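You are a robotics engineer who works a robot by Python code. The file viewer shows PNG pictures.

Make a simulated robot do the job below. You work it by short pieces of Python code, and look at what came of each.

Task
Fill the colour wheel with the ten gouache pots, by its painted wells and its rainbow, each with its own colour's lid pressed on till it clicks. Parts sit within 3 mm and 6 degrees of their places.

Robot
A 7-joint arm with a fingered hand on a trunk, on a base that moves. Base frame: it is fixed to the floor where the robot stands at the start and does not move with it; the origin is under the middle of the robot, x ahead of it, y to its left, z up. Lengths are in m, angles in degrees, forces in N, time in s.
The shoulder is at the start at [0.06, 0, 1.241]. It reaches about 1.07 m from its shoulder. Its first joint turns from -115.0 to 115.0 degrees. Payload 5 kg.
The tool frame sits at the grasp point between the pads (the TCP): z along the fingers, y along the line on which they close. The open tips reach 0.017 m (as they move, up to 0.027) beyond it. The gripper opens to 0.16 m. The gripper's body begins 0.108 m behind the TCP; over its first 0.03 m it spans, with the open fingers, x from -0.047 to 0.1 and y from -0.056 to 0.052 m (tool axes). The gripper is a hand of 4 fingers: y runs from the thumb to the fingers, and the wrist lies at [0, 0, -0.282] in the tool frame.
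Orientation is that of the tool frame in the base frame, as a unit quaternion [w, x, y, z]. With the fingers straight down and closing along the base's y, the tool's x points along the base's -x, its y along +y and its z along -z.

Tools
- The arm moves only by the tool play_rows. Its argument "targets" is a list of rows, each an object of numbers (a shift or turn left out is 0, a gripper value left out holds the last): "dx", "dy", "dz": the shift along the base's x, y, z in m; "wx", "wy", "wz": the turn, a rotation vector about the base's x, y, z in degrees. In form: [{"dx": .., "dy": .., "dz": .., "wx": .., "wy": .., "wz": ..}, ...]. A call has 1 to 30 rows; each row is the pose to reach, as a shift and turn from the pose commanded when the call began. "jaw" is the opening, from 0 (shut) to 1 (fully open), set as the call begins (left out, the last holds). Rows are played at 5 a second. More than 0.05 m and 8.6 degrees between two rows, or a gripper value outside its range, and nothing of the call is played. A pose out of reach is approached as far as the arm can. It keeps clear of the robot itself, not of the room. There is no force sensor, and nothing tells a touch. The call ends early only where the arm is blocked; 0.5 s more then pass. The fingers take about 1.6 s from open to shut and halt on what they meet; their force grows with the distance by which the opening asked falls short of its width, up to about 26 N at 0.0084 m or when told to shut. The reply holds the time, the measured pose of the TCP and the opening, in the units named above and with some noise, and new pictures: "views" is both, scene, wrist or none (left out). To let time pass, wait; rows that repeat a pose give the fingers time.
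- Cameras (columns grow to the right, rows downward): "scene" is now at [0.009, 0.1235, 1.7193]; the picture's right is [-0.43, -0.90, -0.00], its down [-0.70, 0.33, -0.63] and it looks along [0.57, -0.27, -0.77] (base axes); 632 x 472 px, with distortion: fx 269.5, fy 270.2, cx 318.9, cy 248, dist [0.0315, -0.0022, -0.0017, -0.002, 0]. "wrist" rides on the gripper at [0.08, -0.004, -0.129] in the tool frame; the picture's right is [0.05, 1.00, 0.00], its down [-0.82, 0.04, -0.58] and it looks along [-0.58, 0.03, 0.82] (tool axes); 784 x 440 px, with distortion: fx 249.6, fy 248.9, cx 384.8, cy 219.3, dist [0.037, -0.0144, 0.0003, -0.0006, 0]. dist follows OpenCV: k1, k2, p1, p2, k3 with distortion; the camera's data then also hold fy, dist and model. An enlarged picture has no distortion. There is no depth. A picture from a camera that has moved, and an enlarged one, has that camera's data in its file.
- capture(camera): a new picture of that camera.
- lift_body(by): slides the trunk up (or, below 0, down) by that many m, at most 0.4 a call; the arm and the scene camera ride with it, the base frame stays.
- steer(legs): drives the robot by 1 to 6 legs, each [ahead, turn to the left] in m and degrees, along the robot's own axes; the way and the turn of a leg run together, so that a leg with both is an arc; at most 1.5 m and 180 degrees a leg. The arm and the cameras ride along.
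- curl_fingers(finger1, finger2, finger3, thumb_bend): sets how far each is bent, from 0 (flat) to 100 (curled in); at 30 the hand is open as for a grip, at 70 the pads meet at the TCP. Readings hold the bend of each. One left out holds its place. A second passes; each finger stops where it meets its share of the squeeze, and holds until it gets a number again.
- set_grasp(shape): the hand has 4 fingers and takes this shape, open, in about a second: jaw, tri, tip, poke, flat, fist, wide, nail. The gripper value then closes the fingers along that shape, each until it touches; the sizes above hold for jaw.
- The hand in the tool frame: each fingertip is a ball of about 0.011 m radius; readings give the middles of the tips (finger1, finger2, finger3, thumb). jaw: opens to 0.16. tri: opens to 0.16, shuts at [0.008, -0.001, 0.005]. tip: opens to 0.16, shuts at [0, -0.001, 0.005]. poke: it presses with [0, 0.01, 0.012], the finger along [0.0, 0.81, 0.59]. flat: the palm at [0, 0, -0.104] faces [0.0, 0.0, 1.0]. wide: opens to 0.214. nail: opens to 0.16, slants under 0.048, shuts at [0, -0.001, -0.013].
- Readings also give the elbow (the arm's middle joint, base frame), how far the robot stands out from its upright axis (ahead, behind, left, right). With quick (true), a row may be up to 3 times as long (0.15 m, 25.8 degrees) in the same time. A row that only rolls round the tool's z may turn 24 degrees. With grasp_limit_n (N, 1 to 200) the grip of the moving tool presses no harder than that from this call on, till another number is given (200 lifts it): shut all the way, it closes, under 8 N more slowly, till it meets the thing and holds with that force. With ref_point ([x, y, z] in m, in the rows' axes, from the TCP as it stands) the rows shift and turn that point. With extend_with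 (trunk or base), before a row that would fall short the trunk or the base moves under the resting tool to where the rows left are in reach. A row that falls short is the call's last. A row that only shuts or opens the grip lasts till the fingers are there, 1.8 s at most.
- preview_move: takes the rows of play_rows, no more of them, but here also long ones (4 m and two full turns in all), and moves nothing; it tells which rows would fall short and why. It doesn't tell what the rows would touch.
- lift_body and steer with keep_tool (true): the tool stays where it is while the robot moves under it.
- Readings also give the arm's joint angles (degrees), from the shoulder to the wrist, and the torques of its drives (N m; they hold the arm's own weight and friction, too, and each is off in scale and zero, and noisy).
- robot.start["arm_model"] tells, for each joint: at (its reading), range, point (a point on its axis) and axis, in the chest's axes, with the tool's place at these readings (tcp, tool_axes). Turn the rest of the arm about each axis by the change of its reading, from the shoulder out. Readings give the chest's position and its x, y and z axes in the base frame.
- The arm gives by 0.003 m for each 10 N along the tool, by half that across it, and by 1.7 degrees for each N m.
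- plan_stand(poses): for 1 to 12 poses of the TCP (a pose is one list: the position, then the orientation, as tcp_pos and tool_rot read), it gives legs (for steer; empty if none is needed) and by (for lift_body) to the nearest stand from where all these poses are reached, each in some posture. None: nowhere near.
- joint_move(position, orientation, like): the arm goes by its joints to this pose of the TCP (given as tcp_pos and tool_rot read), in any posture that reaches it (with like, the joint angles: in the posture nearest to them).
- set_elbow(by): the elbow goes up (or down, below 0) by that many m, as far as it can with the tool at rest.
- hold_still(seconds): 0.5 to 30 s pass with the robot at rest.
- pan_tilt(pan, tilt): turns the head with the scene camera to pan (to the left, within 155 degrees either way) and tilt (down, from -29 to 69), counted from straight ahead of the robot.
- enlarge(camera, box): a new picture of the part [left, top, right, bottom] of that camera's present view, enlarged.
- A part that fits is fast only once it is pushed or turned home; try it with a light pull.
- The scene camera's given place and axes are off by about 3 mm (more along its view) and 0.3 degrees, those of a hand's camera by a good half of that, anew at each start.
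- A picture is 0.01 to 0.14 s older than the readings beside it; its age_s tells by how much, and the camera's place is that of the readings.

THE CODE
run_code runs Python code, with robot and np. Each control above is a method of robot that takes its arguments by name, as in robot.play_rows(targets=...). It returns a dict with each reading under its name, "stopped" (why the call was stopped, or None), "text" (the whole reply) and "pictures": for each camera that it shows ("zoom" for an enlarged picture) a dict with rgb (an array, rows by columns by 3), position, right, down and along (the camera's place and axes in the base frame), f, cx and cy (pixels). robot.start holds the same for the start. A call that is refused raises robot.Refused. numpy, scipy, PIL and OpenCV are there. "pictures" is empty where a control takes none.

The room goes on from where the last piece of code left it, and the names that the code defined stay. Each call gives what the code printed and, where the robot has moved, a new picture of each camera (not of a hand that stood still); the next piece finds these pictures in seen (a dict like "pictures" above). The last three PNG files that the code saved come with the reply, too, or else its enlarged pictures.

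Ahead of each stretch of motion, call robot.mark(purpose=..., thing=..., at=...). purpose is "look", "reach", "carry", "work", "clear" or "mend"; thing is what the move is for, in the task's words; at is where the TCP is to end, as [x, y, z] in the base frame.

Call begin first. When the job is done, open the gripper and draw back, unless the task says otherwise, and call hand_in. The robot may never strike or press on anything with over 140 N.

Request:
begin()

```text
The code runs in /workdir/runs/start0.
time_s: 0.0
tcp_pos: [-0.0236, -0.4637, 1.0782]
tool_rot: [0.0, 0.0, 1.0, 0.0]
gripper_width: 0.16
shape: jaw
bend: [30.0, 30.0, 30.0, 30.0]
fingertips: [[0.0303, 0.0894, 0.0074], [-0.0001, 0.0905, 0.0071], [-0.0297, 0.0898, 0.0075], [0.0, -0.0921, 0.0039]]
joint angles: [92.0, 17.9, -9.4, 114.9, -10.8, 55.4, 151.7]
joint torques: [0.71, -17.66, -1.29, -14.75, -0.21, -0.01, 0.05]
elbow: [0.0459, -0.1549, 1.5991]
trunk travel left (down, up): [-0.85, 0.14]
robot x, y, heading: [0.0001, -0.0006, -0.3]
stands out: [0.302, 0.302, 0.345, 0.572]
chest position: [0.0006, 0.0005, 1.2415]
chest axes: [[1.0, 0.0, 0.0], [0.0, 1.0, 0.0001], [0.0, -0.0001, 1.0]]
head pan, tilt: [-25.5, 50.6]
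at 0 s; pictures: scene, wrist
```

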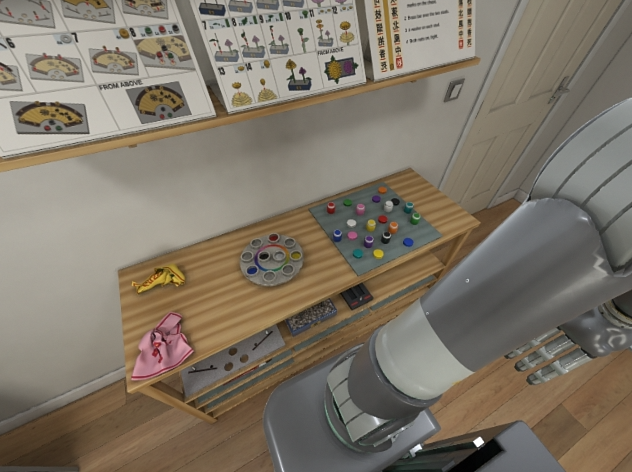

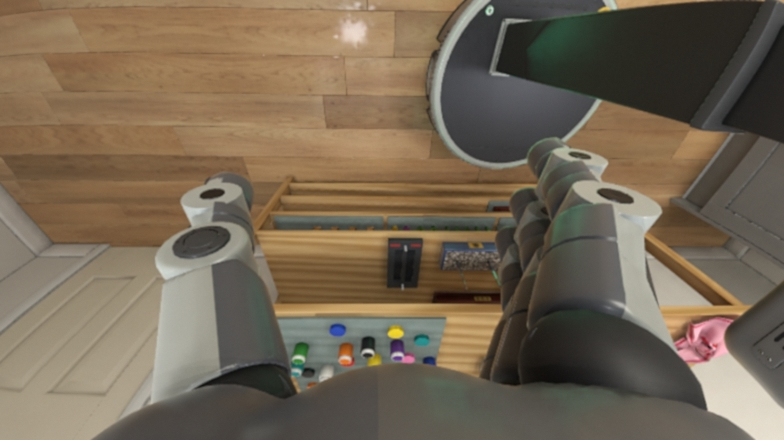

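```python
print(robot.start.keys())
print(robot.start['arm_model'])
for k,v in robot.start['pictures'].items():
    print(k, {a:(b if a!='rgb' else b.shape) for a,b in v.items()})
r1=robot.enlarge(camera='scene', box=[225,215,330,295])
r2=robot.enlarge(camera='scene', box=[305,175,445,280])
for r in (r1,r2):
    print(r['text']); print({a:(b if a!='rgb' else b.shape) for a,b in r['pictures']['zoom'].items()})
```

```text
dict_keys(['stopped', 'text', 'time_s', 'tcp_pos', 'tool_rot', 'gripper_width', 'shape', 'bend', 'fingertips', 'joint angles', 'joint torques', 'elbow', 'trunk travel left (down, up)', 'robot x, y, heading', 'stands out', 'chest position', 'chest axes', 'head pan, tilt', 'pictures', 'arm_model'])
{'at': [92.04, 17.91, -9.41, 114.93, -10.82, 55.36, 151.66], 'range': [[-112.0, 112.0], [-18.0, 155.0], [-147.0, 147.0], [2.0, 147.0], [-164.0, 164.0], [-164.0, 164.0], [-172.0, 172.0]], 'point': [[0.06, 0.0001, -0.0999], [0.06, 0.0001, 0.0001], [0.0587, -0.0355, 0.1105], [0.048, -0.1556, 0.3562], [0.0225, -0.2722, 0.3002], [-0.024, -0.4636, 0.1195], [-0.024, -0.4636, 0.0495]], 'axis': [[0.0, -0.0001, -1.0], [0.9994, -0.0357, 0.0], [-0.011, -0.3072, 0.9516], [0.9804, -0.1906, -0.0503], [-0.1738, -0.7159, -0.6762], [0.762, -0.411, -0.5004], [-0.0005, -0.0002, -1.0]], 'slides': [False, False, False, False, False, False, False], 'tcp': [-0.0241, -0.4637, -0.1623], 'tool_axes': [[-1.0, -0.0002, 0.0005], [-0.0002, 1.0, -0.0002], [-0.0005, -0.0002, -1.0]]}
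scene {'position': array([0.009 , 0.1235, 1.7193]), 'right': array([-4.301e-01, -9.028e-01, -1.000e-04]), 'down': array([-0.6978,  0.3325, -0.6344]), 'along': array([ 0.5728, -0.2728, -0.773 ]), 'f': 269.5, 'cx': 318.9, 'cy': 248.0, 'fy': 270.2, 'dist': array([ 0.0315, -0.0022, -0.0017, -0.002 ,  0.    ]), 'model': 'radial', 'age_s': 0.031, 'rgb': (472, 632, 3)}
wrist {'position': array([-0.1042, -0.4686,  1.2073]), 'right': array([-5.090e-02,  9.987e-01,  5.000e-04]), 'down': array([0.8163, 0.0413, 0.576 ]), 'along': array([ 0.5753,  0.0298, -0.8174]), 'f': 249.6, 'cx': 384.8, 'cy': 219.3, 'fy': 248.9, 'dist': array([ 0.037 , -0.0144,  0.0003, -0.0006,  0.    ]), 'model': 'radial', 'age_s': 0.023, 'rgb': (440, 784, 3)}
5.93 times; it has an f, cx and cy of its own
{'position': array([0.009 , 0.1235, 1.7193]), 'right': array([-4.301e-01, -9.028e-01, -1.000e-04]), 'down': array([-0.6978,  0.3325, -0.6344]), 'along': array([ 0.5728, -0.2728, -0.773 ]), 'f': 1596.9, 'cx': 559.6, 'cy': 194.5, 'age_s': 0.031, 'rgb': (472, 632, 3)}
4.52 times; it has an f, cx and cy of its own
{'position': array([0.009 , 0.1235, 1.7193]), 'right': array([-4.301e-01, -9.028e-01, -1.000e-04]), 'down': array([-0.6978,  0.3325, -0.6344]), 'along': array([ 0.5728, -0.2728, -0.773 ]), 'f': 1218.3, 'cx': 63.3, 'cy': 327.9, 'age_s': 0.031, 'rgb': (472, 632, 3)}
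at 0 s; pictures: 002_zoom.png, 003_zoom.png
```

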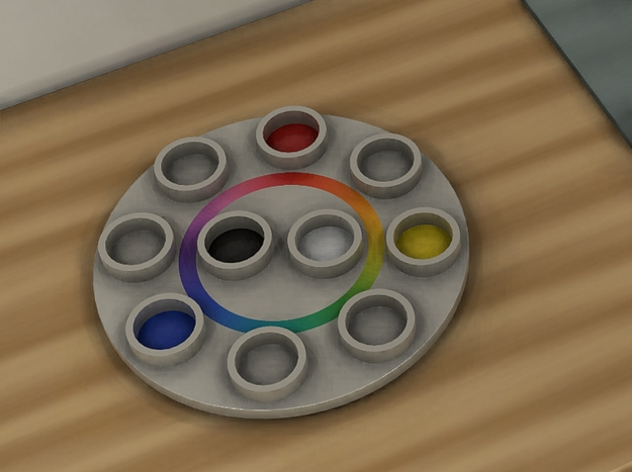

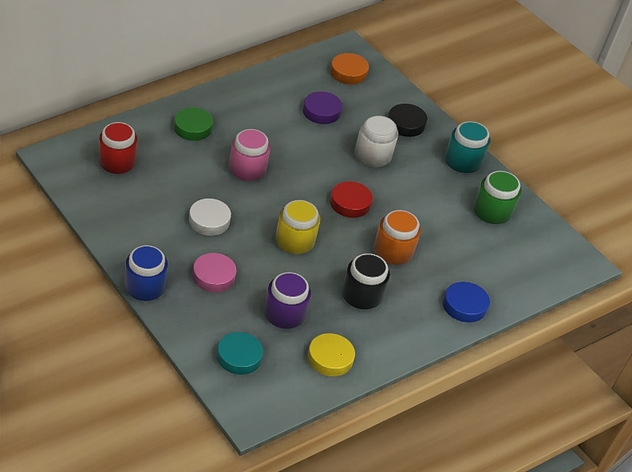

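```python
r1=robot.enlarge(camera='scene', box=[360,0,490,90])
r2=robot.enlarge(camera='scene', box=[325,205,405,265])
r3=robot.enlarge(camera='scene', box=[355,180,435,240])
```

```text
at 0 s; pictures: 004_zoom.png, 005_zoom.png, 006_zoom.png
```

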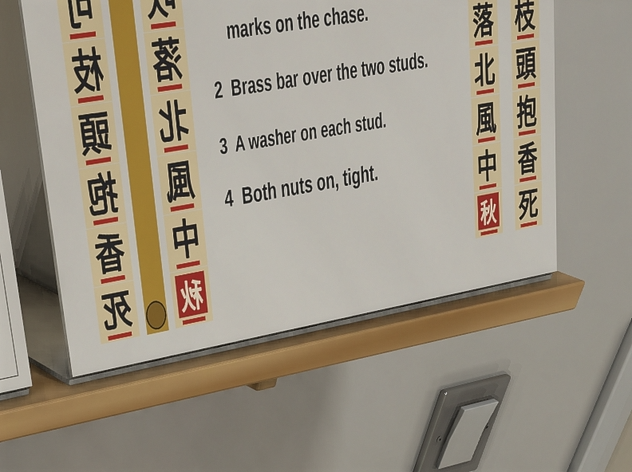

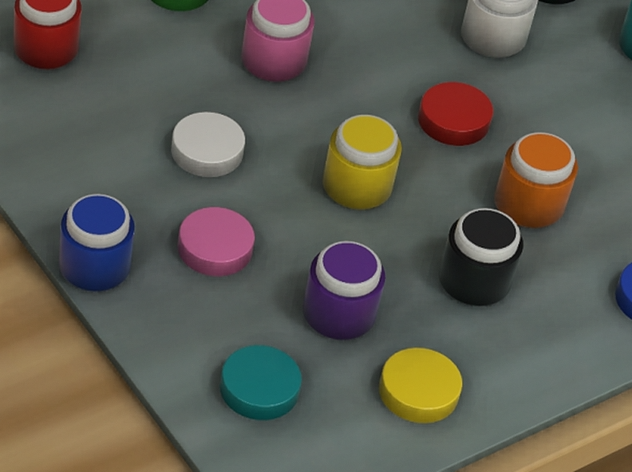

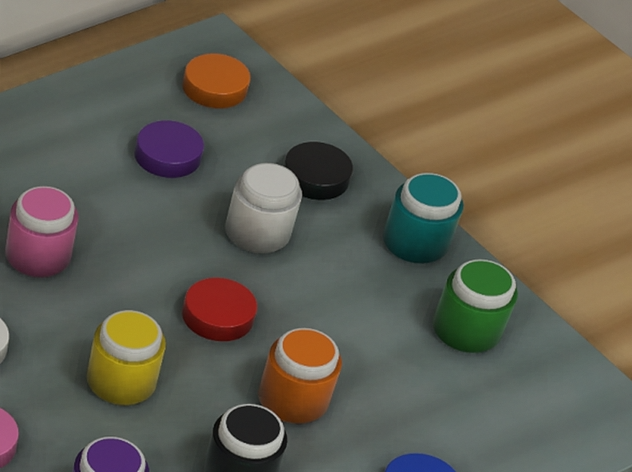

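```python
import cv2, pickle
from PIL import Image
from scipy.spatial.transform import Rotation as Rot
from scipy.optimize import least_squares
def ray(p,u,v):
    fx=p['f']; fy=p.get('fy',fx)
    if 'dist' in p:
        K=np.array([[fx,0,p['cx']],[0,fy,p['cy']],[0,0,1.]])
        x,y=cv2.undistortPoints(np.array([[[u,v]]],float),K,np.array(p['dist'],float))[0,0]
    else:
        x,y=(u-p['cx'])/fx,(v-p['cy'])/fy
    d=x*np.array(p['right'])+y*np.array(p['down'])+np.array(p['along'])
    return np.array(p['position'],float),d/np.linalg.norm(d)
def onz(p,u,v,z):
    o,d=ray(p,u,v); return o+d*(z-o[2])/d[2]
def proj(p,X):
    X=np.atleast_2d(X)-np.array(p['position'])
    x=X@np.array(p['right']);y=X@np.array(p['down']);z=X@np.array(p['along'])
    x=x/z;y=y/z
    fx=p['f']; fy=p.get('fy',fx)
    if 'dist' in p:
        k1,k2,p1,p2,k3=p['dist']; r2=x*x+y*y; k=1+k1*r2+k2*r2*r2+k3*r2**3
        x,y=x*k+2*p1*x*y+p2*(r2+2*x*x), y*k+p1*(r2+2*y*y)+2*p2*x*y
    return np.stack([fx*x+p['cx'],fy*y+p['cy']],-1)
def tri(rays):
    A=np.zeros((3,3));b=np.zeros(3)
    for o,d in rays:
        M=np.eye(3)-np.outer(d,d);A+=M;b+=M@o
    X=np.linalg.solve(A,b)
    return X,[np.linalg.norm(np.cross(X-o,d)) for o,d in rays]
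Z0_wheel=robot.enlarge(camera='scene', box=[225,215,330,295])['pictures']['zoom']
Z0_mat=robot.enlarge(camera='scene', box=[305,175,445,280])['pictures']['zoom']
W0=robot.enlarge(camera='wrist', box=[285,300,450,393])['pictures']['zoom']
Image.fromarray(W0['rgb']).save('w0.png')
print({a:(b if a!='rgb' else b.shape) for a,b in W0.items()})
```

```text
{'position': array([-0.1042, -0.4686,  1.2073]), 'right': array([-5.090e-02,  9.987e-01,  5.000e-04]), 'down': array([0.8163, 0.0413, 0.576 ]), 'along': array([ 0.5753,  0.0298, -0.8174]), 'f': 1196.2, 'cx': 473.3, 'cy': -381.6, 'age_s': 0.023, 'rgb': (443, 784, 3)}
at 0 s; pictures: w0.png
```

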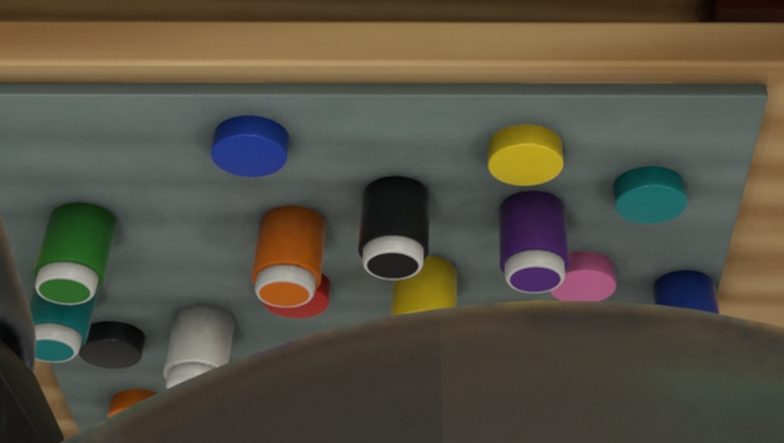

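```python
pairs={'blue lid':((466.5,298),(250,154)),'yellow lid':((332,351),(526,163)),'teal lid':((240.5,349),(650,203)),
'green pot':((502,182),(65,291)),'orange pot':((400.5,221),(285,294)),'black pot':((368.5,265),(392,265)),'purple pot':((290,284),(535,278)),'corner':((241,452),(767,94))}
for k,(a,b) in pairs.items():
    X,e=tri([ray(Z0_mat,*a),ray(W0,*b)]); print(k,X.round(4),np.round(e,4))
```

```text
blue lid [ 0.5368 -0.5607  0.8282] [0.0018 0.0018]
yellow lid [ 0.5363 -0.4051  0.8299] [0.0011 0.0011]
teal lid [ 0.5748 -0.3292  0.8301] [0.0009 0.0009]
green pot [ 0.6296 -0.6673  0.86  ] [0.0035 0.0035]
orange pot [ 0.6273 -0.54    0.8606] [0.0024 0.0024]
black pot [ 0.5923 -0.478   0.86  ] [0.0021 0.0021]
purple pot [ 0.6026 -0.3958  0.8609] [0.0012 0.0012]
corner [ 0.4817 -0.2757  0.8183] [0.0006 0.0006]
at 0 s; pictures: none, as the robot has not moved
```

```python
lidpx={'orange':(350,65),'purple':(323,104),'green':(194,120),'black':(408,116),'red':(352,195),'white':(210,213),'pink':(215,268),'blue':(466.5,298),'teal':(240.5,349),'yellow':(332,351)}
potpx={'red':(118.5,132),'pink':(251.5,140),'white':(380,127),'teal':(471.5,132),'green':(502,182),'yellow':(300,212),'orange':(400.5,221),'black':(368.5,265),'blue':(147,257),'purple':(290,284)}
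wellpx={'red':(291,131),'orange':(386,159),'yellow':(423,235),'green':(377,319),'teal':(267,357),'blue':(164,323),'purple':(136,241),'pink':(191,163),'black':(234,239),'white':(324,237)}
L0={k:onz(Z0_mat,*v,0.829) for k,v in lidpx.items()}
P0={k:onz(Z0_mat,*v,0.860) for k,v in potpx.items()}
WL0={k:onz(Z0_wheel,*v,0.835) for k,v in wellpx.items()}
for n,D in (('lid',L0),('pot',P0),('well',WL0)):
    for k,v in D.items(): print(n,k,v.round(3))
S=robot.start['pictures']['scene']
for uv in [(118,270),(127,388),(481,221),(412,168)]:
    print(onz(S,*uv,0.815).round(3))
print('lid dia',np.linalg.norm(onz(Z0_mat,309,351,.829)-onz(Z0_mat,355,351,.829)))
print('well out dia',np.linalg.norm(onz(Z0_wheel,227,357,.835)-onz(Z0_wheel,307,357,.835)),'in',np.linalg.norm(onz(Z0_wheel,234,357,.835)-onz(Z0_wheel,299,357,.835)))
import matplotlib; matplotlib.use('Agg'); import matplotlib.pyplot as plt
def plotmap(L,P,W,fn='map.png',extra=None):
    fig,ax=plt.subplots(figsize=(12,7))
    for D,ls,t in ((L,'-','L'),(P,'-','P'),(W,'--','W')):
        for k,v in D.items():
            ax.add_patch(plt.Circle((-v[1],v[0]),0.02,fc=k,ec='k',ls=ls,alpha=0.9 if t=='P' else 0.4)); ax.text(-v[1],v[0],t,ha='center',va='center',color='c')
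    if extra: extra(ax)
    ax.set_aspect('equal');ax.autoscale();ax.grid();ax.set_xlabel('-y');ax.set_ylabel('x');fig.tight_layout();fig.savefig(fn,dpi=90);plt.close(fig)
plotmap(L0,P0,WL0)
```

```text
lid orange [ 0.88  -0.656  0.829]
lid purple [ 0.835 -0.59   0.829]
lid green [ 0.874 -0.448  0.829]
lid black [ 0.778 -0.664  0.829]
lid red [ 0.701 -0.538  0.829]
lid white [ 0.742 -0.392  0.829]
lid pink [ 0.673 -0.358  0.829]
lid blue [ 0.535 -0.558  0.829]
lid teal [ 0.575 -0.329  0.829]
lid yellow [ 0.536 -0.405  0.829]
pot red [ 0.861 -0.347  0.86 ]
pot pink [ 0.79  -0.466  0.86 ]
pot white [ 0.75  -0.599  0.86 ]
pot teal [ 0.702 -0.682  0.86 ]
pot green [ 0.627 -0.663  0.86 ]
pot yellow [ 0.679 -0.455  0.86 ]
pot orange [ 0.626 -0.538  0.86 ]
pot black [ 0.591 -0.476  0.86 ]
pot blue [ 0.691 -0.29   0.86 ]
pot purple [ 0.602 -0.395  0.86 ]
well red [ 0.805 -0.035  0.835]
well orange [ 0.749 -0.089  0.835]
well yellow [ 0.672 -0.086  0.835]
well green [ 0.619 -0.031  0.835]
well teal [0.622 0.046 0.835]
well blue [0.678 0.099 0.835]
well purple [0.754 0.097 0.835]
well pink [0.807 0.041 0.835]
well black [0.726 0.035 0.835]
well white [ 0.701 -0.023  0.835]
[0.92  0.577 0.815]
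[0.436 0.555 0.815]
[ 0.499 -0.951  0.815]
[ 0.98  -0.926  0.815]
lid dia 0.04281908137040648
well out dia 0.052896169635570776 in 0.042978141042175
Traceback (most recent call last):
  File "code5", line 15, in <module>
    import matplotlib; matplotlib.use('Agg'); import matplotlib.pyplot as plt
    ^^^^^^^^^^^^^^^^^
ModuleNotFoundError: No module named 'matplotlib'
at 0 s; pictures: none, as the robot has not moved
```

```python
COL={'red':(200,30,30),'orange':(240,130,20),'yellow':(235,210,30),'green':(40,150,40),'teal':(20,150,150),'blue':(30,60,200),'purple':(110,40,160),'pink':(240,120,180),'black':(20,20,20),'white':(250,250,250)}
def m2p(v): return (int((0.2-v[1])*1200),int((0.98-v[0])*1200))
def plotmap(L,P,W,fn='map.png',extra=None):
    im=np.full((660,1180,3),170,np.uint8)
    for D,t in ((W,'W'),(L,'L'),(P,'P')):
        for k,v in D.items():
            cv2.circle(im,m2p(v),int(0.021*1200),COL[k],-1 if t!='W' else 3,cv2.LINE_AA)
            q=m2p(v);cv2.putText(im,t,(q[0]-7,q[1]+7),0,0.7,(0,255,255),2)
    if extra: extra(im)
    Image.fromarray(im).save(fn)
plotmap(L0,P0,WL0)
def qdown(yaw):
    R=Rot.from_euler('z',yaw,degrees=True)*Rot.from_quat([0,1,0,0])
    q=R.as_quat(); return [q[3],q[0],q[1],q[2]]
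print(qdown(0))
poses=[list(p[:2])+[0.83]+qdown(0) for p in [L0['orange'],L0['green'],L0['blue'],L0['yellow'],P0['teal'],P0['red'],WL0['pink'],WL0['purple'],WL0['blue'],WL0['green']]]
poses+=[list(p[:2])+[0.93]+qdown(0) for p in [L0['orange'],WL0['purple']]]
r=robot.plan_stand(poses=[[float(x) for x in p] for p in poses]);print(r['text'])
```

```text
[np.float64(0.0), np.float64(0.0), np.float64(1.0), np.float64(0.0)]
legs: [[0.0, -68.2], [0.4039, 0.0], [0.0, 68.2]]
by: -0.1
at 0 s; pictures: scene, wrist, map.png
```

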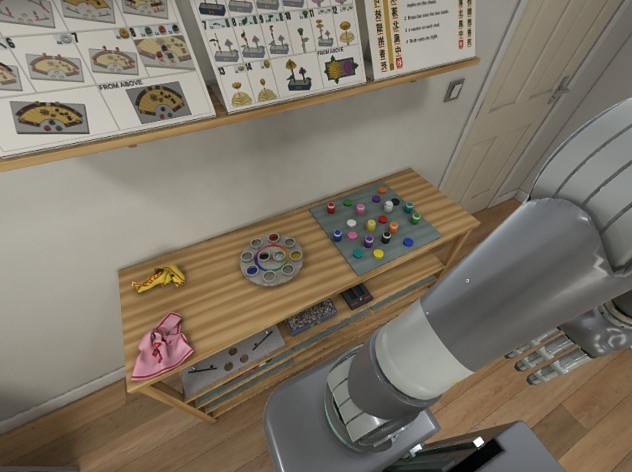

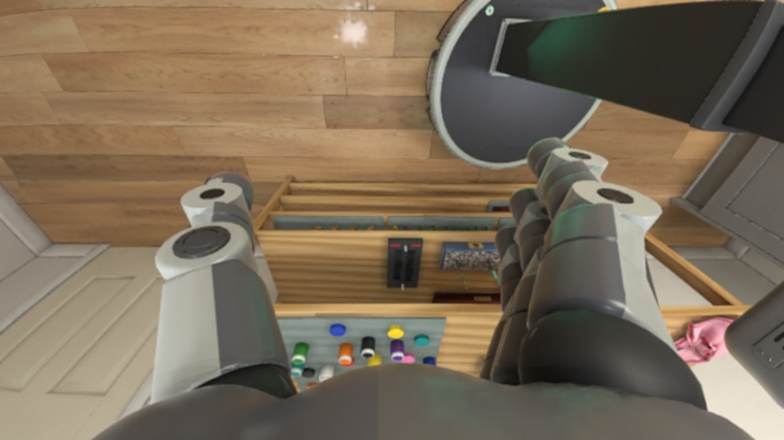

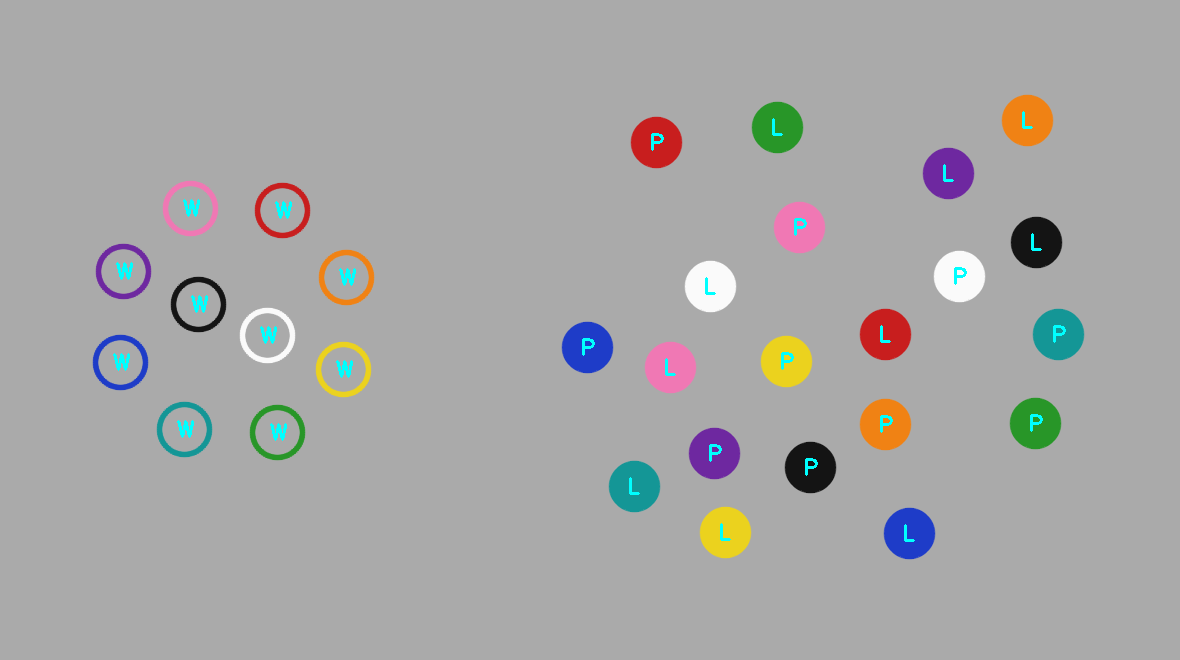

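```python
from scipy.ndimage import map_coordinates, gaussian_filter
def zoom_at(cam,base,X,mag=6.0):
    H,W=base['rgb'].shape[:2]
    u,v=proj(base,X)[0]; w=W/mag/2;h=H/mag/2
    u=min(max(u,w),W-w);v=min(max(v,h),H-h)
    return robot.enlarge(camera=cam,box=[int(round(u-w)),int(round(v-h)),int(round(u+w)),int(round(v+h))])['pictures']['zoom']
A={}
for k in L0: A['L',k]=zoom_at('scene',S,L0[k])
for k in P0: A['P',k]=zoom_at('scene',S,P0[k]-[0,0,0.02])
A['W']=zoom_at('scene',S,np.mean(list(WL0.values()),0))
def circ(c,r,th,ax=None):
    c=np.asarray(c,float)
    if ax is None: e1=np.array([1.,0,0]);e2=np.array([0,1.,0])
    else:
        ax=np.asarray(ax,float)/np.linalg.norm(ax); e1=np.cross([0,1.,0],ax);e1/=np.linalg.norm(e1);e2=np.cross(ax,e1)
    return c+r*(np.outer(np.cos(th),e1)+np.outer(np.sin(th),e2))
def crop(p,X,half,scale=3):
    u,v=proj(p,X)[0]
    M=np.array([[scale,0,-(u-half)*scale],[0,scale,-(v-half)*scale]])
    return cv2.warpAffine(p['rgb'],M,(int(2*half*scale),)*2,flags=cv2.INTER_CUBIC)
ims=[crop(A['L','yellow'],L0['yellow'],60,4),crop(A['P','purple'],P0['purple']-[0,0,.02],60,4),crop(A['P','orange'],P0['orange']-[0,0,.02],60,4)]
Image.fromarray(np.hstack(ims)).save('c.png')
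```

```text
at 0 s; pictures: c.png
```

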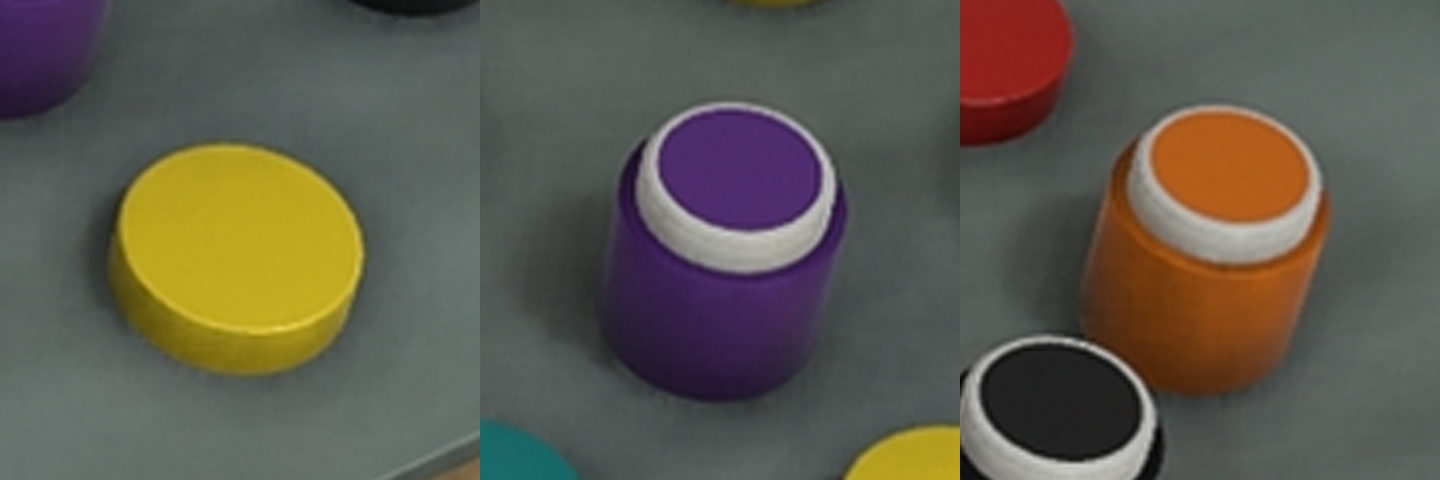

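```python
def feat_pts(p,c,feats,ax=(0,0,1),n=40):
    """feats: ('arc',dz,r,a0,a1) angles in deg from the direction to the camera; ('side',dz0,dz1,r)"""
    ax=np.asarray(ax,float);ax=ax/np.linalg.norm(ax);c=np.asarray(c,float)
    v=np.array(p['position'])-c; e1=v-ax*(v@ax); dist=np.linalg.norm(e1); e1/=dist; e2=np.cross(ax,e1)
    P=[];T=[]
    for f in feats:
        if f[0]=='arc':
            _,dz,r,a0,a1=f; th=np.radians(np.linspace(a0,a1,max(4,int(n*abs(a1-a0)/360))))
            P.append(c+ax*dz+r*(np.outer(np.cos(th),e1)+np.outer(np.sin(th),e2))); T.append(-np.outer(np.sin(th),e1)+np.outer(np.cos(th),e2))
        else:
            _,z0,z1,r=f[:4]; a=np.arccos(min(r/dist,0.999)); m=f[4] if len(f)>4 else 5
            for s in (1,-1):
                zz=np.linspace(z0,z1,m); P.append(c+np.outer(zz,ax)+r*(np.cos(a)*e1+s*np.sin(a)*e2)); T.append(np.tile(ax,(m,1))*s)
    P=np.vstack(P);T=np.vstack(T)
    uv=proj(p,P);t=proj(p,P+1e-4*T)-uv;t/=np.linalg.norm(t,axis=1)[:,None]
    return uv,np.stack([t[:,1],-t[:,0]],1)
def prep(p):
    if 'lab' not in p:
        im=cv2.GaussianBlur(p['rgb'],(0,0),0.8).astype(np.float32)/255
        p['lab']=cv2.cvtColor(im,cv2.COLOR_RGB2Lab)
    return p['lab']
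def edges(p,uv,nr,w):
    lab=prep(p);H,W=lab.shape[:2]
    s=np.arange(-w-1,w+1.01,0.25); t=np.stack([-nr[:,1],nr[:,0]],1)
    prof=0
    for o in (-1,0,1):
        q=uv[:,None,:]+s[None,:,None]*nr[:,None,:]+o*t[:,None,:]
        prof=prof+np.stack([map_coordinates(lab[...,k],[q[...,1],q[...,0]],order=1,mode='nearest') for k in range(3)],-1)/3
    g=np.linalg.norm(prof[:,8:]-prof[:,:-8],axis=2); ss=s[4:-4]
    gw=g*np.exp(-0.5*(ss/(1.2*w))**2)
    i=gw.argmax(1); out=np.zeros(len(uv)); st=g[np.arange(len(uv)),i]
    for k in range(len(uv)):
        lo=max(0,i[k]-5);hi=min(len(ss),i[k]+6); ww=np.clip(g[k,lo:hi]-0.6*st[k],0,None)
        out[k]=(ww*ss[lo:hi]).sum()/max(ww.sum(),1e-9)
    ok=(uv[:,0]>w+2)&(uv[:,0]<W-w-3)&(uv[:,1]>w+2)&(uv[:,1]<H-w-3)&(st>3)
    return uv+out[:,None]*nr,ok
def fit(pics,model,x0,ws=(6,3,2),n=60,fs=0.5,show=None):
    """model(x,i)-> c,feats,ax"""
    x=np.array(x0,float)
    for w in ws:
        obs=[]
        for i,p in enumerate(pics):
            uv,nr=feat_pts(p,*model(x,i),n=n); e,ok=edges(p,uv,nr,w); obs.append((e,nr,ok))
        def res(x):
            return np.concatenate([(((feat_pts(p,*model(x,i),n=n)[0]-e)*nr).sum(1))[ok] for i,(p,(e,nr,ok)) in enumerate(zip(pics,obs))])
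        s=least_squares(res,x,loss='cauchy',f_scale=fs*max(1,w/3),x_scale=1e-3); x=s.x
    r=res(x)
    if show is not None:
        for i,p in enumerate(pics):
            c,fe,ax=model(x,i); uv,nr=feat_pts(p,c,fe,ax,n=n)
            lo=uv.min(0);hi=uv.max(0);m=(lo+hi)/2;half=max(hi-lo)*0.62;sc=150/half
            M=np.array([[sc,0,-(m[0]-half)*sc],[0,sc,-(m[1]-half)*sc]])
            im=cv2.warpAffine(p['rgb'],M,(300,300),flags=cv2.INTER_CUBIC)
            for q in uv: cv2.circle(im,tuple(int(round(a*16)) for a in M@[q[0],q[1],1]),14,(0,255,0),-1,cv2.LINE_AA,4)
            show.append(im)
    return x,float(np.median(np.abs(r))),float((np.abs(r)<1).mean())
def sheet(ims,fn,cols=5):
    ims=list(ims)
    while len(ims)%cols and len(ims)>cols: ims.append(np.zeros_like(ims[0]))
    Image.fromarray(np.vstack([np.hstack(ims[i:i+cols]) for i in range(0,len(ims),cols)])).save(fn)
UP=(0,0,1)
def lidf(r,h): return [('arc',0,r,100,260),('arc',-h,r,-80,80),('side',-0.2*h,-0.8*h,r,3)]
sh=[]
for k in L0:
    x,e,f=fit([A['L',k]],lambda x,i:((x[0],x[1],0.829),lidf(x[2],x[3]),UP),[*L0[k][:2],0.021,0.012],show=sh); print('lid',k,x.round(4),round(e,2),round(f,2))
def potf(rp,rn,hn,rb,H): return [('arc',0,rp,0,354),('arc',-hn,rn,-70,70),('arc',-H,rb,-80,80),('side',-hn-0.004,-H+0.003,rb,8)]
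for k in P0:
    x,e,f=fit([A['P',k]],lambda x,i:((x[0],x[1],0.860),potf(*x[2:]),UP),[*P0[k][:2],0.0145,0.017,0.009,0.020,0.044],ws=(3,3,2),show=sh); print('pot',k,x.round(4),round(e,2),round(f,2))
sheet(sh,'f.png')
```

```text
lid orange [ 0.881  -0.657   0.0207  0.012 ] 0.03 1.0
lid purple [ 0.8369 -0.5912  0.0208  0.0119] 0.03 1.0
lid green [ 0.875  -0.4475  0.0206  0.0123] 0.04 1.0
lid black [ 0.7789 -0.6643  0.0207  0.012 ] 0.05 0.96
lid red [ 0.7011 -0.5379  0.0207  0.012 ] 0.04 1.0
lid white [ 0.7422 -0.3922  0.0208  0.0118] 0.1 1.0
lid pink [ 0.6735 -0.3578  0.0208  0.0122] 0.04 1.0
lid blue [ 0.5351 -0.5589  0.0208  0.0118] 0.04 1.0
lid teal [ 0.5749 -0.3286  0.0209  0.0123] 0.04 0.98
lid yellow [ 0.5365 -0.405   0.0209  0.0119] 0.04 1.0
pot red [ 0.8617 -0.3467  0.0143  0.0171  0.008   0.0195  0.0411] 0.03 1.0
pot pink [ 0.792  -0.4678  0.0145  0.0169  0.0082  0.0199  0.041 ] 0.11 1.0
pot white [ 0.7505 -0.6004  0.0168  0.0186  0.0074  0.02    0.0433] 0.27 0.88
pot teal [ 0.7022 -0.6839  0.0145  0.0171  0.0079  0.0195  0.0417] 0.09 1.0
pot green [ 0.6275 -0.6644  0.0143  0.0171  0.0078  0.0197  0.0409] 0.05 1.0
pot yellow [ 0.6799 -0.4567  0.0146  0.0169  0.0086  0.0199  0.0409] 0.09 1.0
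pot orange [ 0.6251 -0.5384  0.0143  0.0172  0.008   0.0198  0.0408] 0.05 0.98
pot black [ 0.5892 -0.4763  0.0143  0.0172  0.0077  0.0188  0.0421] 0.09 0.98
pot blue [ 0.6904 -0.2897  0.0143  0.0173  0.0078  0.0194  0.0412] 0.06 1.0
pot purple [ 0.6013 -0.3953  0.0143  0.0172  0.0079  0.0195  0.0411] 0.05 1.0
at 0 s; pictures: f.png
```

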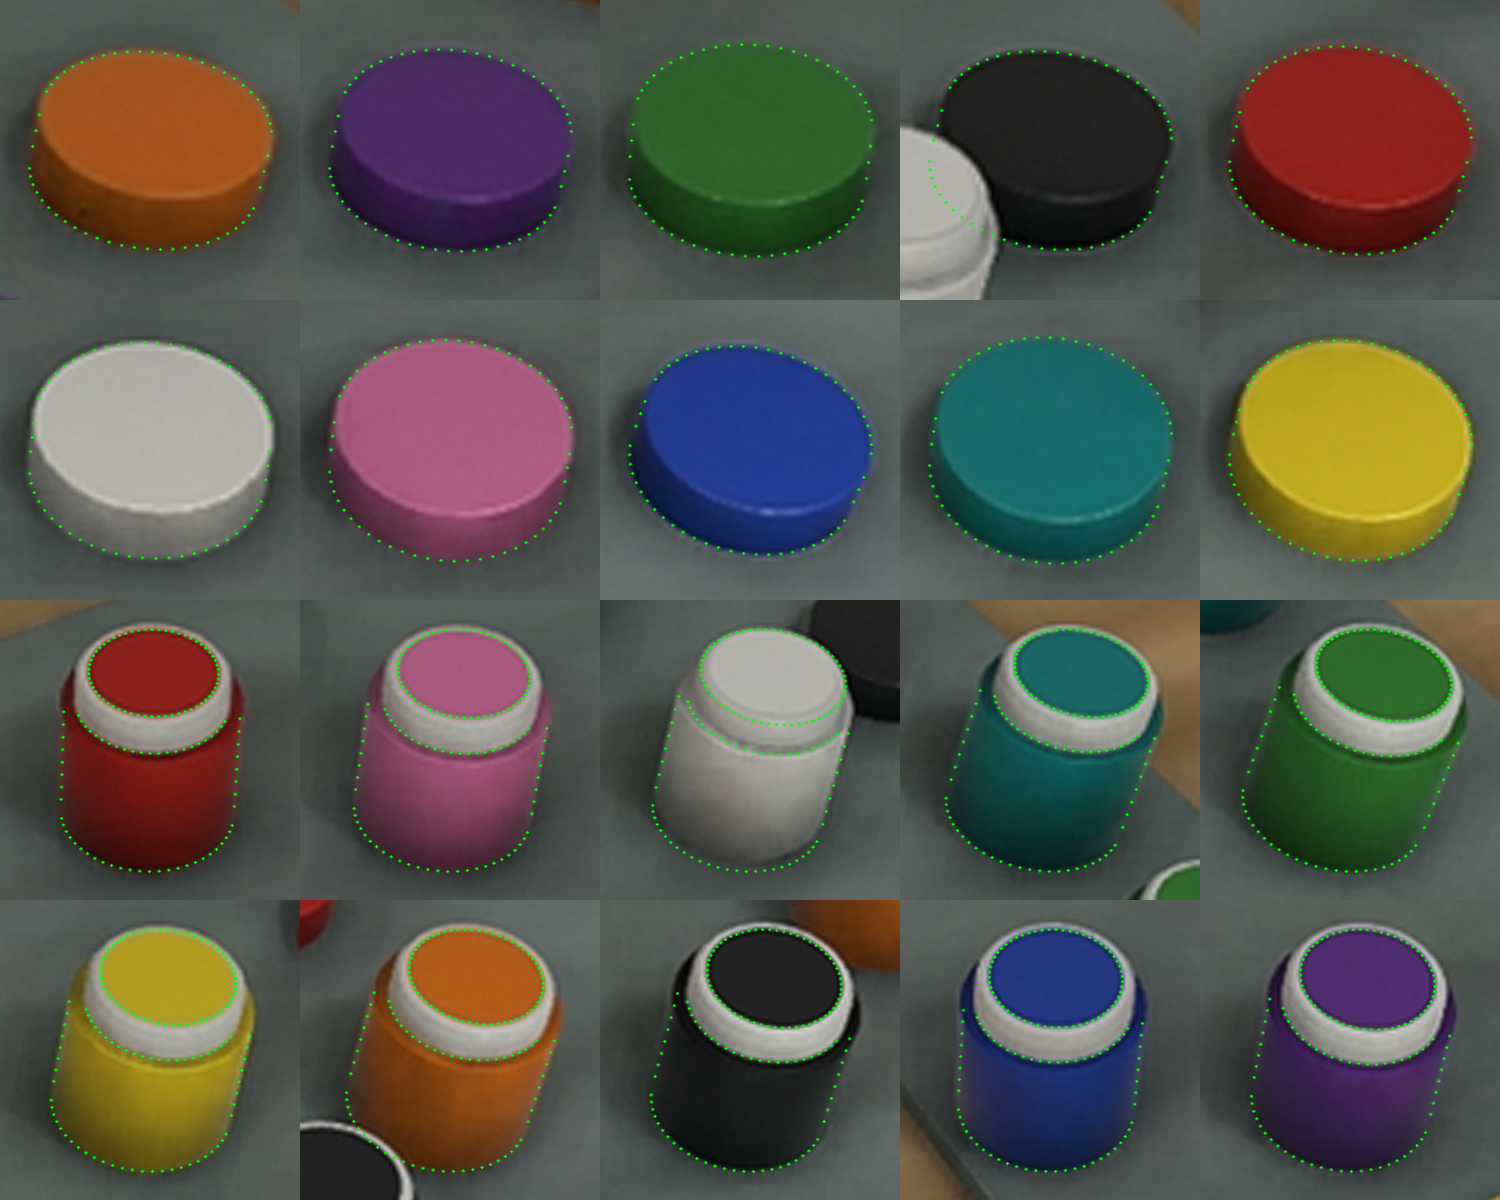

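```python
def wellf(ri,ro,h): return [('arc',0,ri,0,354),('arc',0,ro,100,260),('arc',-h,ro,-60,60)]
sh=[]
for k in WL0:
    x,e,f=fit([A['W']],lambda x,i:((x[0],x[1],0.835),wellf(*x[2:]),UP),[*WL0[k][:2],0.0215,0.0262,0.012],ws=(2,2,2),show=sh); print('well',k,x.round(4),round(e,2),round(f,2))
sheet(sh,'f.png')
AM=robot.start['arm_model']
JP=np.array(AM['point']);JA=np.array(AM['axis']);JA/=np.linalg.norm(JA,axis=1)[:,None];J0=np.array(AM['at']);JR=np.array(AM['range'])
T0R=np.array(AM['tool_axes']).T;T0p=np.array(AM['tcp'])
def fk(q,full=False):
    R=np.eye(3);t=np.zeros(3);pts=[]
    for i in range(7):
        Ri=Rot.from_rotvec(JA[i]*np.radians(q[i]-J0[i])).as_matrix()
        pts.append(R@JP[i]+t)
        t=R@(JP[i]-Ri@JP[i])+t; R=R@Ri
    out=(R@T0p+t,R@T0R)
    return out+(np.array(pts),) if full else out
def Rdown(yaw): return (Rot.from_euler('z',yaw,degrees=True)*Rot.from_quat([0,1,0,0])).as_matrix()
def ik(p,R,q0,wq=2e-4):
    def res(q):
        a,B=fk(q); return np.concatenate([a-p,0.3*Rot.from_matrix(B@R.T).as_rotvec(),wq*np.radians(q-q0),[2e-3*np.radians(q[2])]])
    s=least_squares(res,np.clip(q0,JR[:,0]+.1,JR[:,1]-.1),bounds=(JR[:,0],JR[:,1]))
    return s.x,np.linalg.norm(s.fun[:6])
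ch=np.array([0.14,-0.35,1.14])
q=J0.copy()
for nm,X in [('mid',np.array([0.5,-0.7,0.95]))]+[(k,L0[k]) for k in ('orange','blue','teal')]+[(k,WL0[k]) for k in ('green','purple')]:
    q,e=ik(X-ch,Rdown(0),q); print(nm,q.round(0),round(e,4),(fk(q,1)[2][3]+ch).round(2))
```

```text
well red [ 0.805  -0.0352  0.0207  0.0258  0.0146] 0.05 0.94
well orange [ 0.749  -0.0881  0.0208  0.0259  0.0141] 0.05 0.97
well yellow [ 0.6722 -0.0861  0.0207  0.0258  0.0143] 0.05 1.0
well green [ 0.6194 -0.0303  0.0208  0.0259  0.0145] 0.07 0.98
well teal [0.6215 0.0465 0.0208 0.0258 0.0103] 0.06 0.99
well blue [0.6775 0.0994 0.0207 0.0258 0.0148] 0.06 0.97
well purple [0.7543 0.0975 0.0208 0.0259 0.0142] 0.09 0.98
well pink [0.8071 0.0417 0.0208 0.0259 0.0143] 0.08 0.95
well black [0.7262 0.0345 0.0207 0.0258 0.0145] 0.06 0.99
well white [ 0.7003 -0.023   0.0208  0.0259  0.0142] 0.08 1.0
mid [ -1.  33. -61. 118.  22.  60. 172.] 0.0 [ 0.43 -0.38  1.45]
orange [   9.  115. -145.   55.   90.  145.  172.] 0.0191 [ 0.56 -0.43  1.01]
blue [-17.  44. -55. 131.  52.  46. 172.] 0.0 [ 0.48 -0.3   1.4 ]
teal [-71.  93. -86. 134.  60. 109. 172.] 0.0 [0.36 0.   1.12]
green [ -85.  116. -108.  111.   38.  164.  172.] 0.0554 [ 0.27 -0.    0.98]
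purple [ -70.  112. -116.   87.   48.  164.  172.] 0.1562 [ 0.36 -0.02  1.01]
at 0 s; pictures: f.png
```

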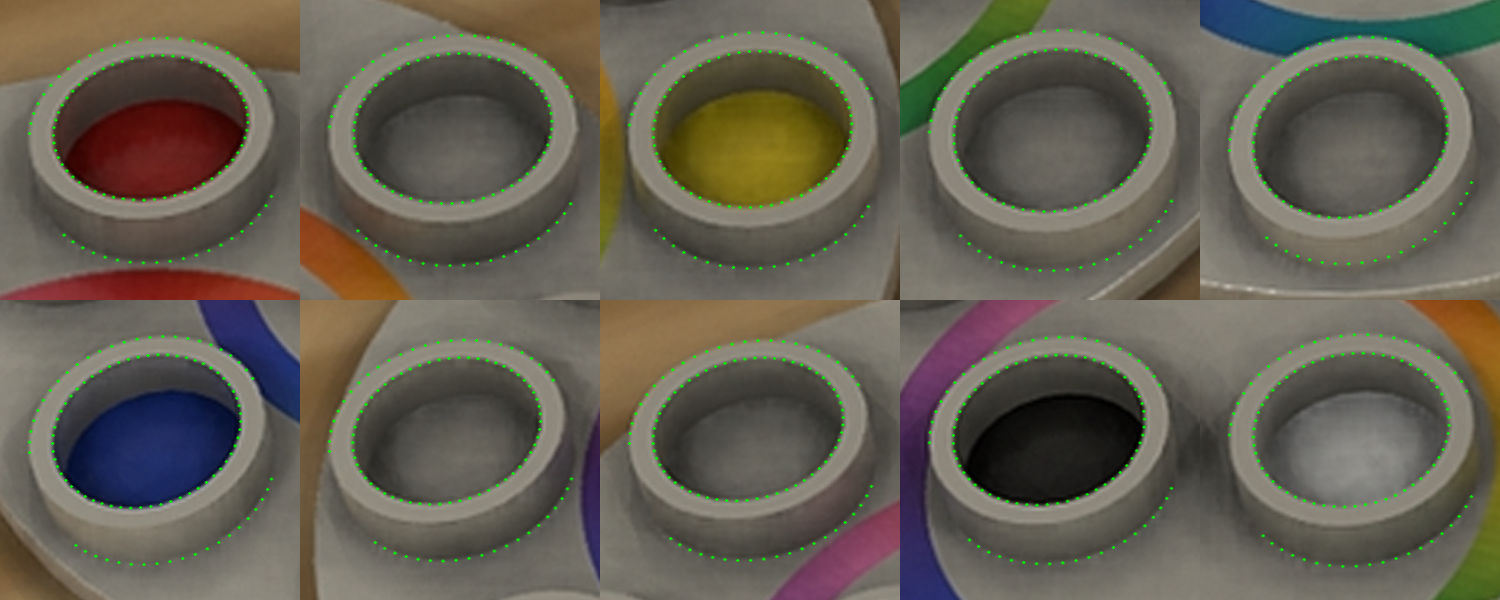

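```python
robot.mark(purpose='reach',thing='gouache pots and lids on the mat',at=[0.111,-0.829,1.078])
r=robot.steer(legs=[[0.0,-69.4],[0.389,0.0],[0.0,69.7]])
print(r['text'])
```

```text
time_s: 8.5
tcp_pos: [0.0943, -0.8367, 1.0779]
tool_rot: [-0.001, 0.017, 1.0, 0.001]
gripper_width: 0.16
shape: jaw
bend: [30.0, 30.0, 30.0, 30.0]
fingertips: [[0.0303, 0.0894, 0.0074], [-0.0001, 0.0905, 0.0071], [-0.0297, 0.0898, 0.0075], [0.0, -0.0921, 0.0039]]
joint angles: [91.9, 18.0, -9.6, 114.9, -10.8, 55.4, 151.7]
joint torques: [1.24, -17.3, -0.76, -14.78, -0.21, 0.21, -0.05]
elbow: [0.1763, -0.5326, 1.5985]
trunk travel left (down, up): [-0.85, 0.14]
robot x, y, heading: [0.1288, -0.3731, -2.0]
stands out: [0.302, 0.302, 0.345, 0.572]
chest position: [0.1321, -0.3737, 1.241]
chest axes: [[0.9995, -0.0323, 0.0002], [0.0323, 0.9995, 0.0002], [-0.0002, -0.0002, 1.0]]
head pan, tilt: [-25.5, 50.6]
at 8 s; pictures: scene, wrist
```

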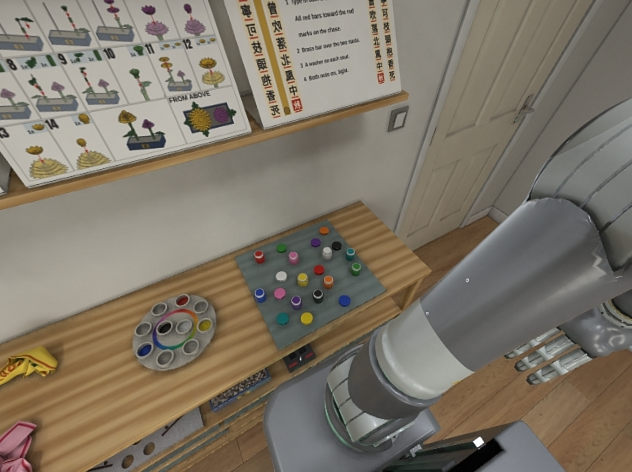

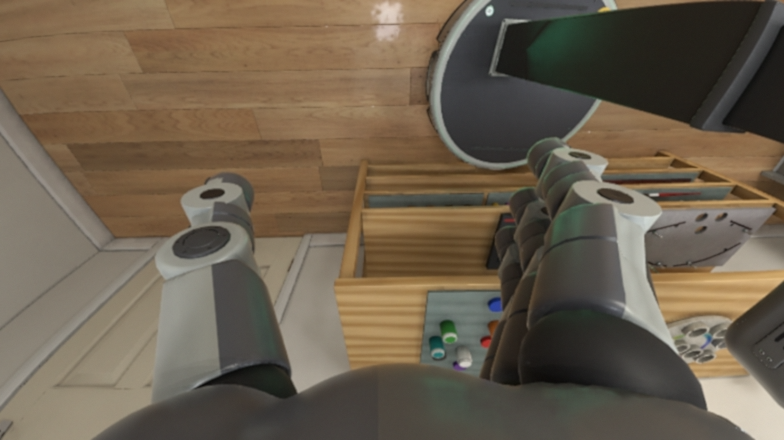

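```python
S1=robot.capture(camera='scene')['pictures']['scene']
print({a:b for a,b in S1.items() if a!='rgb'})
B={}
for k in L0: B['L',k]=zoom_at('scene',S1,L0[k])
for k in P0: B['P',k]=zoom_at('scene',S1,P0[k]-[0,0,0.02])
B['W']=zoom_at('scene',S1,np.mean(list(WL0.values()),0))
LF=lidf(0.0208,0.012); PF=potf(0.0143,0.0172,0.0079,0.0196,0.0411); PFW=[('arc',-0.001,0.016,120,240),('arc',-0.0411,0.0196,-80,80),('side',-0.012,-0.038,0.0196,8)]; WF=[('arc',0,0.0208,0,354),('arc',0,0.0259,100,260)]
obsA={};obsB={};sh=[]
for t,D,F,z in (('L',L0,LF,.829),('P',P0,PF,.860),('W',WL0,WF,.835)):
    for k in D:
        FF=PFW if (t,k)==('P','white') else F
        out=[]
        for V,O in ((A,obsA),(B,obsB)):
            p=V[t,k] if t!='W' else V['W']
            x0=D[k][:2] if V is A else out[0]+(dl if 'dl' in dir() else 0)
            x,e,f=fit([p],lambda x,i:((x[0],x[1],z),FF,UP),x0,ws=(3,2) if V is A else (8,5,3,2),show=sh if V is B else None); out.append(x); O[t,k]=(p,proj(p,[*x,z])[0])
        dl=out[1]-out[0]
        X,er=tri([ray(O[t,k][0],*O[t,k][1]) for O in (obsA,obsB)])
        print(t,k,out[1].round(4),dl.round(4),X.round(4),np.round(er[0],4),round(e,2),round(f,2))
sheet([cv2.resize(s,(150,150),interpolation=cv2.INTER_AREA) for s in sh],'f.png',10)
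print('shelf end',tri([ray(S,480,59),ray(S1,409,94)]), 'switch',tri([ray(S,455,90),ray(S1,398,119)]),'table corner',tri([ray(S,412,168),ray(S1,361,201)]))
```

```text
{'position': array([ 0.1455, -0.2509,  1.7193]), 'right': array([-4.590e-01, -8.884e-01, -3.000e-04]), 'down': array([-0.6866,  0.355 , -0.6345]), 'along': array([ 0.5638, -0.2911, -0.7729]), 'f': 269.5, 'cx': 318.9, 'cy': 248.0, 'fy': 270.2, 'dist': array([ 0.0315, -0.0022, -0.0017, -0.002 ,  0.    ]), 'model': 'radial', 'age_s': 0.021}
L orange [ 0.878  -0.6549] [-0.003   0.0021] [ 0.8755 -0.6529  0.8334] 0.0009 0.09 1.0
L purple [ 0.8335 -0.5891] [-0.0034  0.0022] [ 0.8311 -0.5872  0.8338] 0.0011 0.05 1.0
L green [ 0.8718 -0.4452] [-0.003   0.0023] [ 0.8685 -0.444   0.8343] 0.0009 0.03 1.0
L black [ 0.7755 -0.6621] [-0.0034  0.0021] [ 0.7734 -0.6599  0.8338] 0.0011 0.07 0.98
L red [ 0.6977 -0.5357] [-0.0034  0.0022] [ 0.6955 -0.5338  0.8346] 0.0011 0.05 1.0
L white [ 0.7389 -0.3899] [-0.0034  0.0024] [ 0.7361 -0.3888  0.8351] 0.001 0.1 1.0
L pink [ 0.6698 -0.3555] [-0.0036  0.0023] [ 0.6674 -0.3545  0.8352] 0.0011 0.22 1.0
L blue [ 0.5316 -0.5567] [-0.0035  0.0023] [ 0.5301 -0.5543  0.8354] 0.0012 0.09 0.98
L teal [ 0.5713 -0.326 ] [-0.0035  0.0026] [ 0.569  -0.3251  0.8362] 0.0011 0.35 0.98
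L yellow [ 0.533  -0.4023] [-0.0035  0.0027] [ 0.531  -0.4008  0.8363] 0.0011 0.27 1.0
P red [ 0.8584 -0.344 ] [-0.0033  0.0027] [ 0.8543 -0.3432  0.8663] 0.0009 0.12 1.0
P pink [ 0.7886 -0.4655] [-0.0033  0.0022] [ 0.786  -0.4641  0.8651] 0.001 0.23 1.0
P white [ 0.7489 -0.5996] [-0.0032  0.0023] [ 0.7465 -0.5975  0.865 ] 0.001 0.2 0.93
P teal [ 0.699 -0.682] [-0.0032  0.0018] [ 0.6977 -0.68    0.864 ] 0.0011 0.2 0.98
P green [ 0.6241 -0.6626] [-0.0034  0.0019] [ 0.6229 -0.6603  0.8646] 0.0012 0.15 1.0
P yellow [ 0.6765 -0.4543] [-0.0032  0.0023] [ 0.6742 -0.4529  0.8655] 0.001 0.34 1.0
P orange [ 0.6217 -0.5364] [-0.0033  0.0021] [ 0.6201 -0.5345  0.8652] 0.0011 0.1 1.0
P black [ 0.5861 -0.4743] [-0.0031  0.002 ] [ 0.5846 -0.4727  0.8652] 0.0011 0.15 0.9
P blue [ 0.687  -0.2873] [-0.0034  0.0024] [ 0.6842 -0.2868  0.8662] 0.001 0.17 0.99
P purple [ 0.5981 -0.3928] [-0.0033  0.0025] [ 0.5958 -0.3915  0.8664] 0.001 0.19 0.99
W red [ 0.8009 -0.0303] [-0.0041  0.0049] [ 0.7927 -0.0331  0.8475] 0.0009 0.08 0.99
W orange [ 0.7449 -0.0832] [-0.0041  0.0049] [ 0.7376 -0.0853  0.8474] 0.0009 0.08 1.0
W yellow [ 0.668  -0.0812] [-0.0042  0.0048] [ 0.6617 -0.0833  0.8475] 0.001 0.07 1.0
W green [ 0.6151 -0.0255] [-0.0043  0.0048] [ 0.6094 -0.0283  0.8478] 0.001 0.09 1.0
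W teal [0.6171 0.0514] [-0.0044  0.0049] [0.6112 0.0474 0.8481] 0.001 0.09 1.0
W blue [0.6731 0.1044] [-0.0044  0.0049] [0.6662 0.0995 0.8483] 0.001 0.09 1.0
W purple [0.75   0.1024] [-0.0043  0.0049] [0.7421 0.0977 0.8481] 0.0009 0.08 1.0
W pink [0.8029 0.0466] [-0.0042  0.0049] [0.7945 0.0427 0.8477] 0.0009 0.09 1.0
W black [0.7219 0.0394] [-0.0043  0.0049] [0.7145 0.0355 0.8479] 0.001 0.08 1.0
W white [ 0.6961 -0.0182] [-0.0042  0.0048] [ 0.6893 -0.0211  0.8476] 0.001 0.09 1.0
shelf end (array([ 0.78473077, -0.87846626,  1.3865943 ]), [np.float64(0.0011347878669621936), np.float64(0.0011347878669623617)]) switch (array([ 0.98085793, -1.04517142,  1.19540387]), [np.float64(0.0002756633039803227), np.float64(0.00027566330398040616)]) table corner (array([ 0.96755163, -0.91199341,  0.82746417]), [np.float64(0.00039532362689644415), np.float64(0.00039532362689656243)])
at 8 s; pictures: f.png
```

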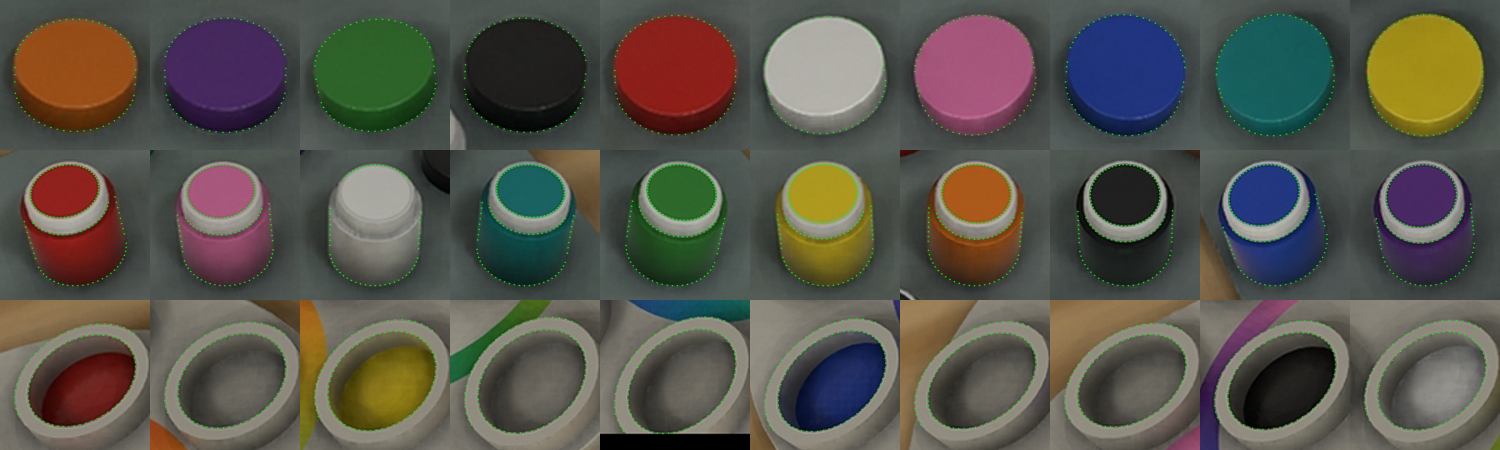

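```python
L1={k:onz(*((obsB['L',k][0],)+tuple(obsB['L',k][1])),0.832) for k in L0}
P1={k:onz(*((obsB['P',k][0],)+tuple(obsB['P',k][1])),0.862) for k in P0}
WL1={k:onz(*((obsB['W',k][0],)+tuple(obsB['W',k][1])),0.841) for k in WL0}
robot.mark(purpose='reach',thing='blue lid',at=[float(L1['blue'][0]),float(L1['blue'][1]),0.84])
r=robot.set_grasp(shape='tip');print(r['text'])
for i in range(4):
    c=robot.capture(camera='wrist'); p=c['pictures']['wrist']; print(c.get('tcp_pos'),p['position'],p['along'],p['right'])
print(c.keys())
```

```text
time_s: 9.4
tcp_pos: [0.094, -0.8367, 1.078]
tool_rot: [-0.001, 0.017, 1.0, 0.001]
gripper_width: 0.16
shape: tip
bend: [4.0, 30.0, 4.0, 26.0]
fingertips: [[0.0302, 0.1207, -0.0111], [-0.0001, 0.0905, 0.0071], [-0.0298, 0.1221, -0.0128], [0.0, -0.0929, 0.0037]]
joint angles: [91.9, 18.0, -9.5, 114.9, -10.8, 55.4, 151.6]
joint torques: [0.89, -17.82, -1.04, -14.17, -0.18, 0.11, -0.12]
elbow: [0.1763, -0.5326, 1.5985]
trunk travel left (down, up): [-0.85, 0.14]
robot x, y, heading: [0.1288, -0.3731, -2.1]
stands out: [0.302, 0.302, 0.345, 0.573]
chest position: [0.1323, -0.3736, 1.241]
chest axes: [[0.9994, -0.0337, 0.0], [0.0337, 0.9994, 0.0001], [0.0, -0.0001, 1.0]]
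head pan, tilt: [-25.5, 50.6]
None [ 0.0119 -0.8387  1.2064] [ 0.5773  0.0091 -0.8165] [-1.660e-02  9.998e-01 -6.000e-04]
None [ 0.0119 -0.8387  1.2064] [ 0.5773  0.0091 -0.8165] [-1.660e-02  9.998e-01 -6.000e-04]
None [ 0.0119 -0.8387  1.2064] [ 0.5773  0.0091 -0.8165] [-1.660e-02  9.998e-01 -6.000e-04]
None [ 0.0119 -0.8387  1.2064] [ 0.5773  0.0091 -0.8165] [-1.660e-02  9.998e-01 -6.000e-04]
dict_keys(['stopped', 'text', 'taken', 'pictures'])
at 9 s; pictures: scene, wrist
```

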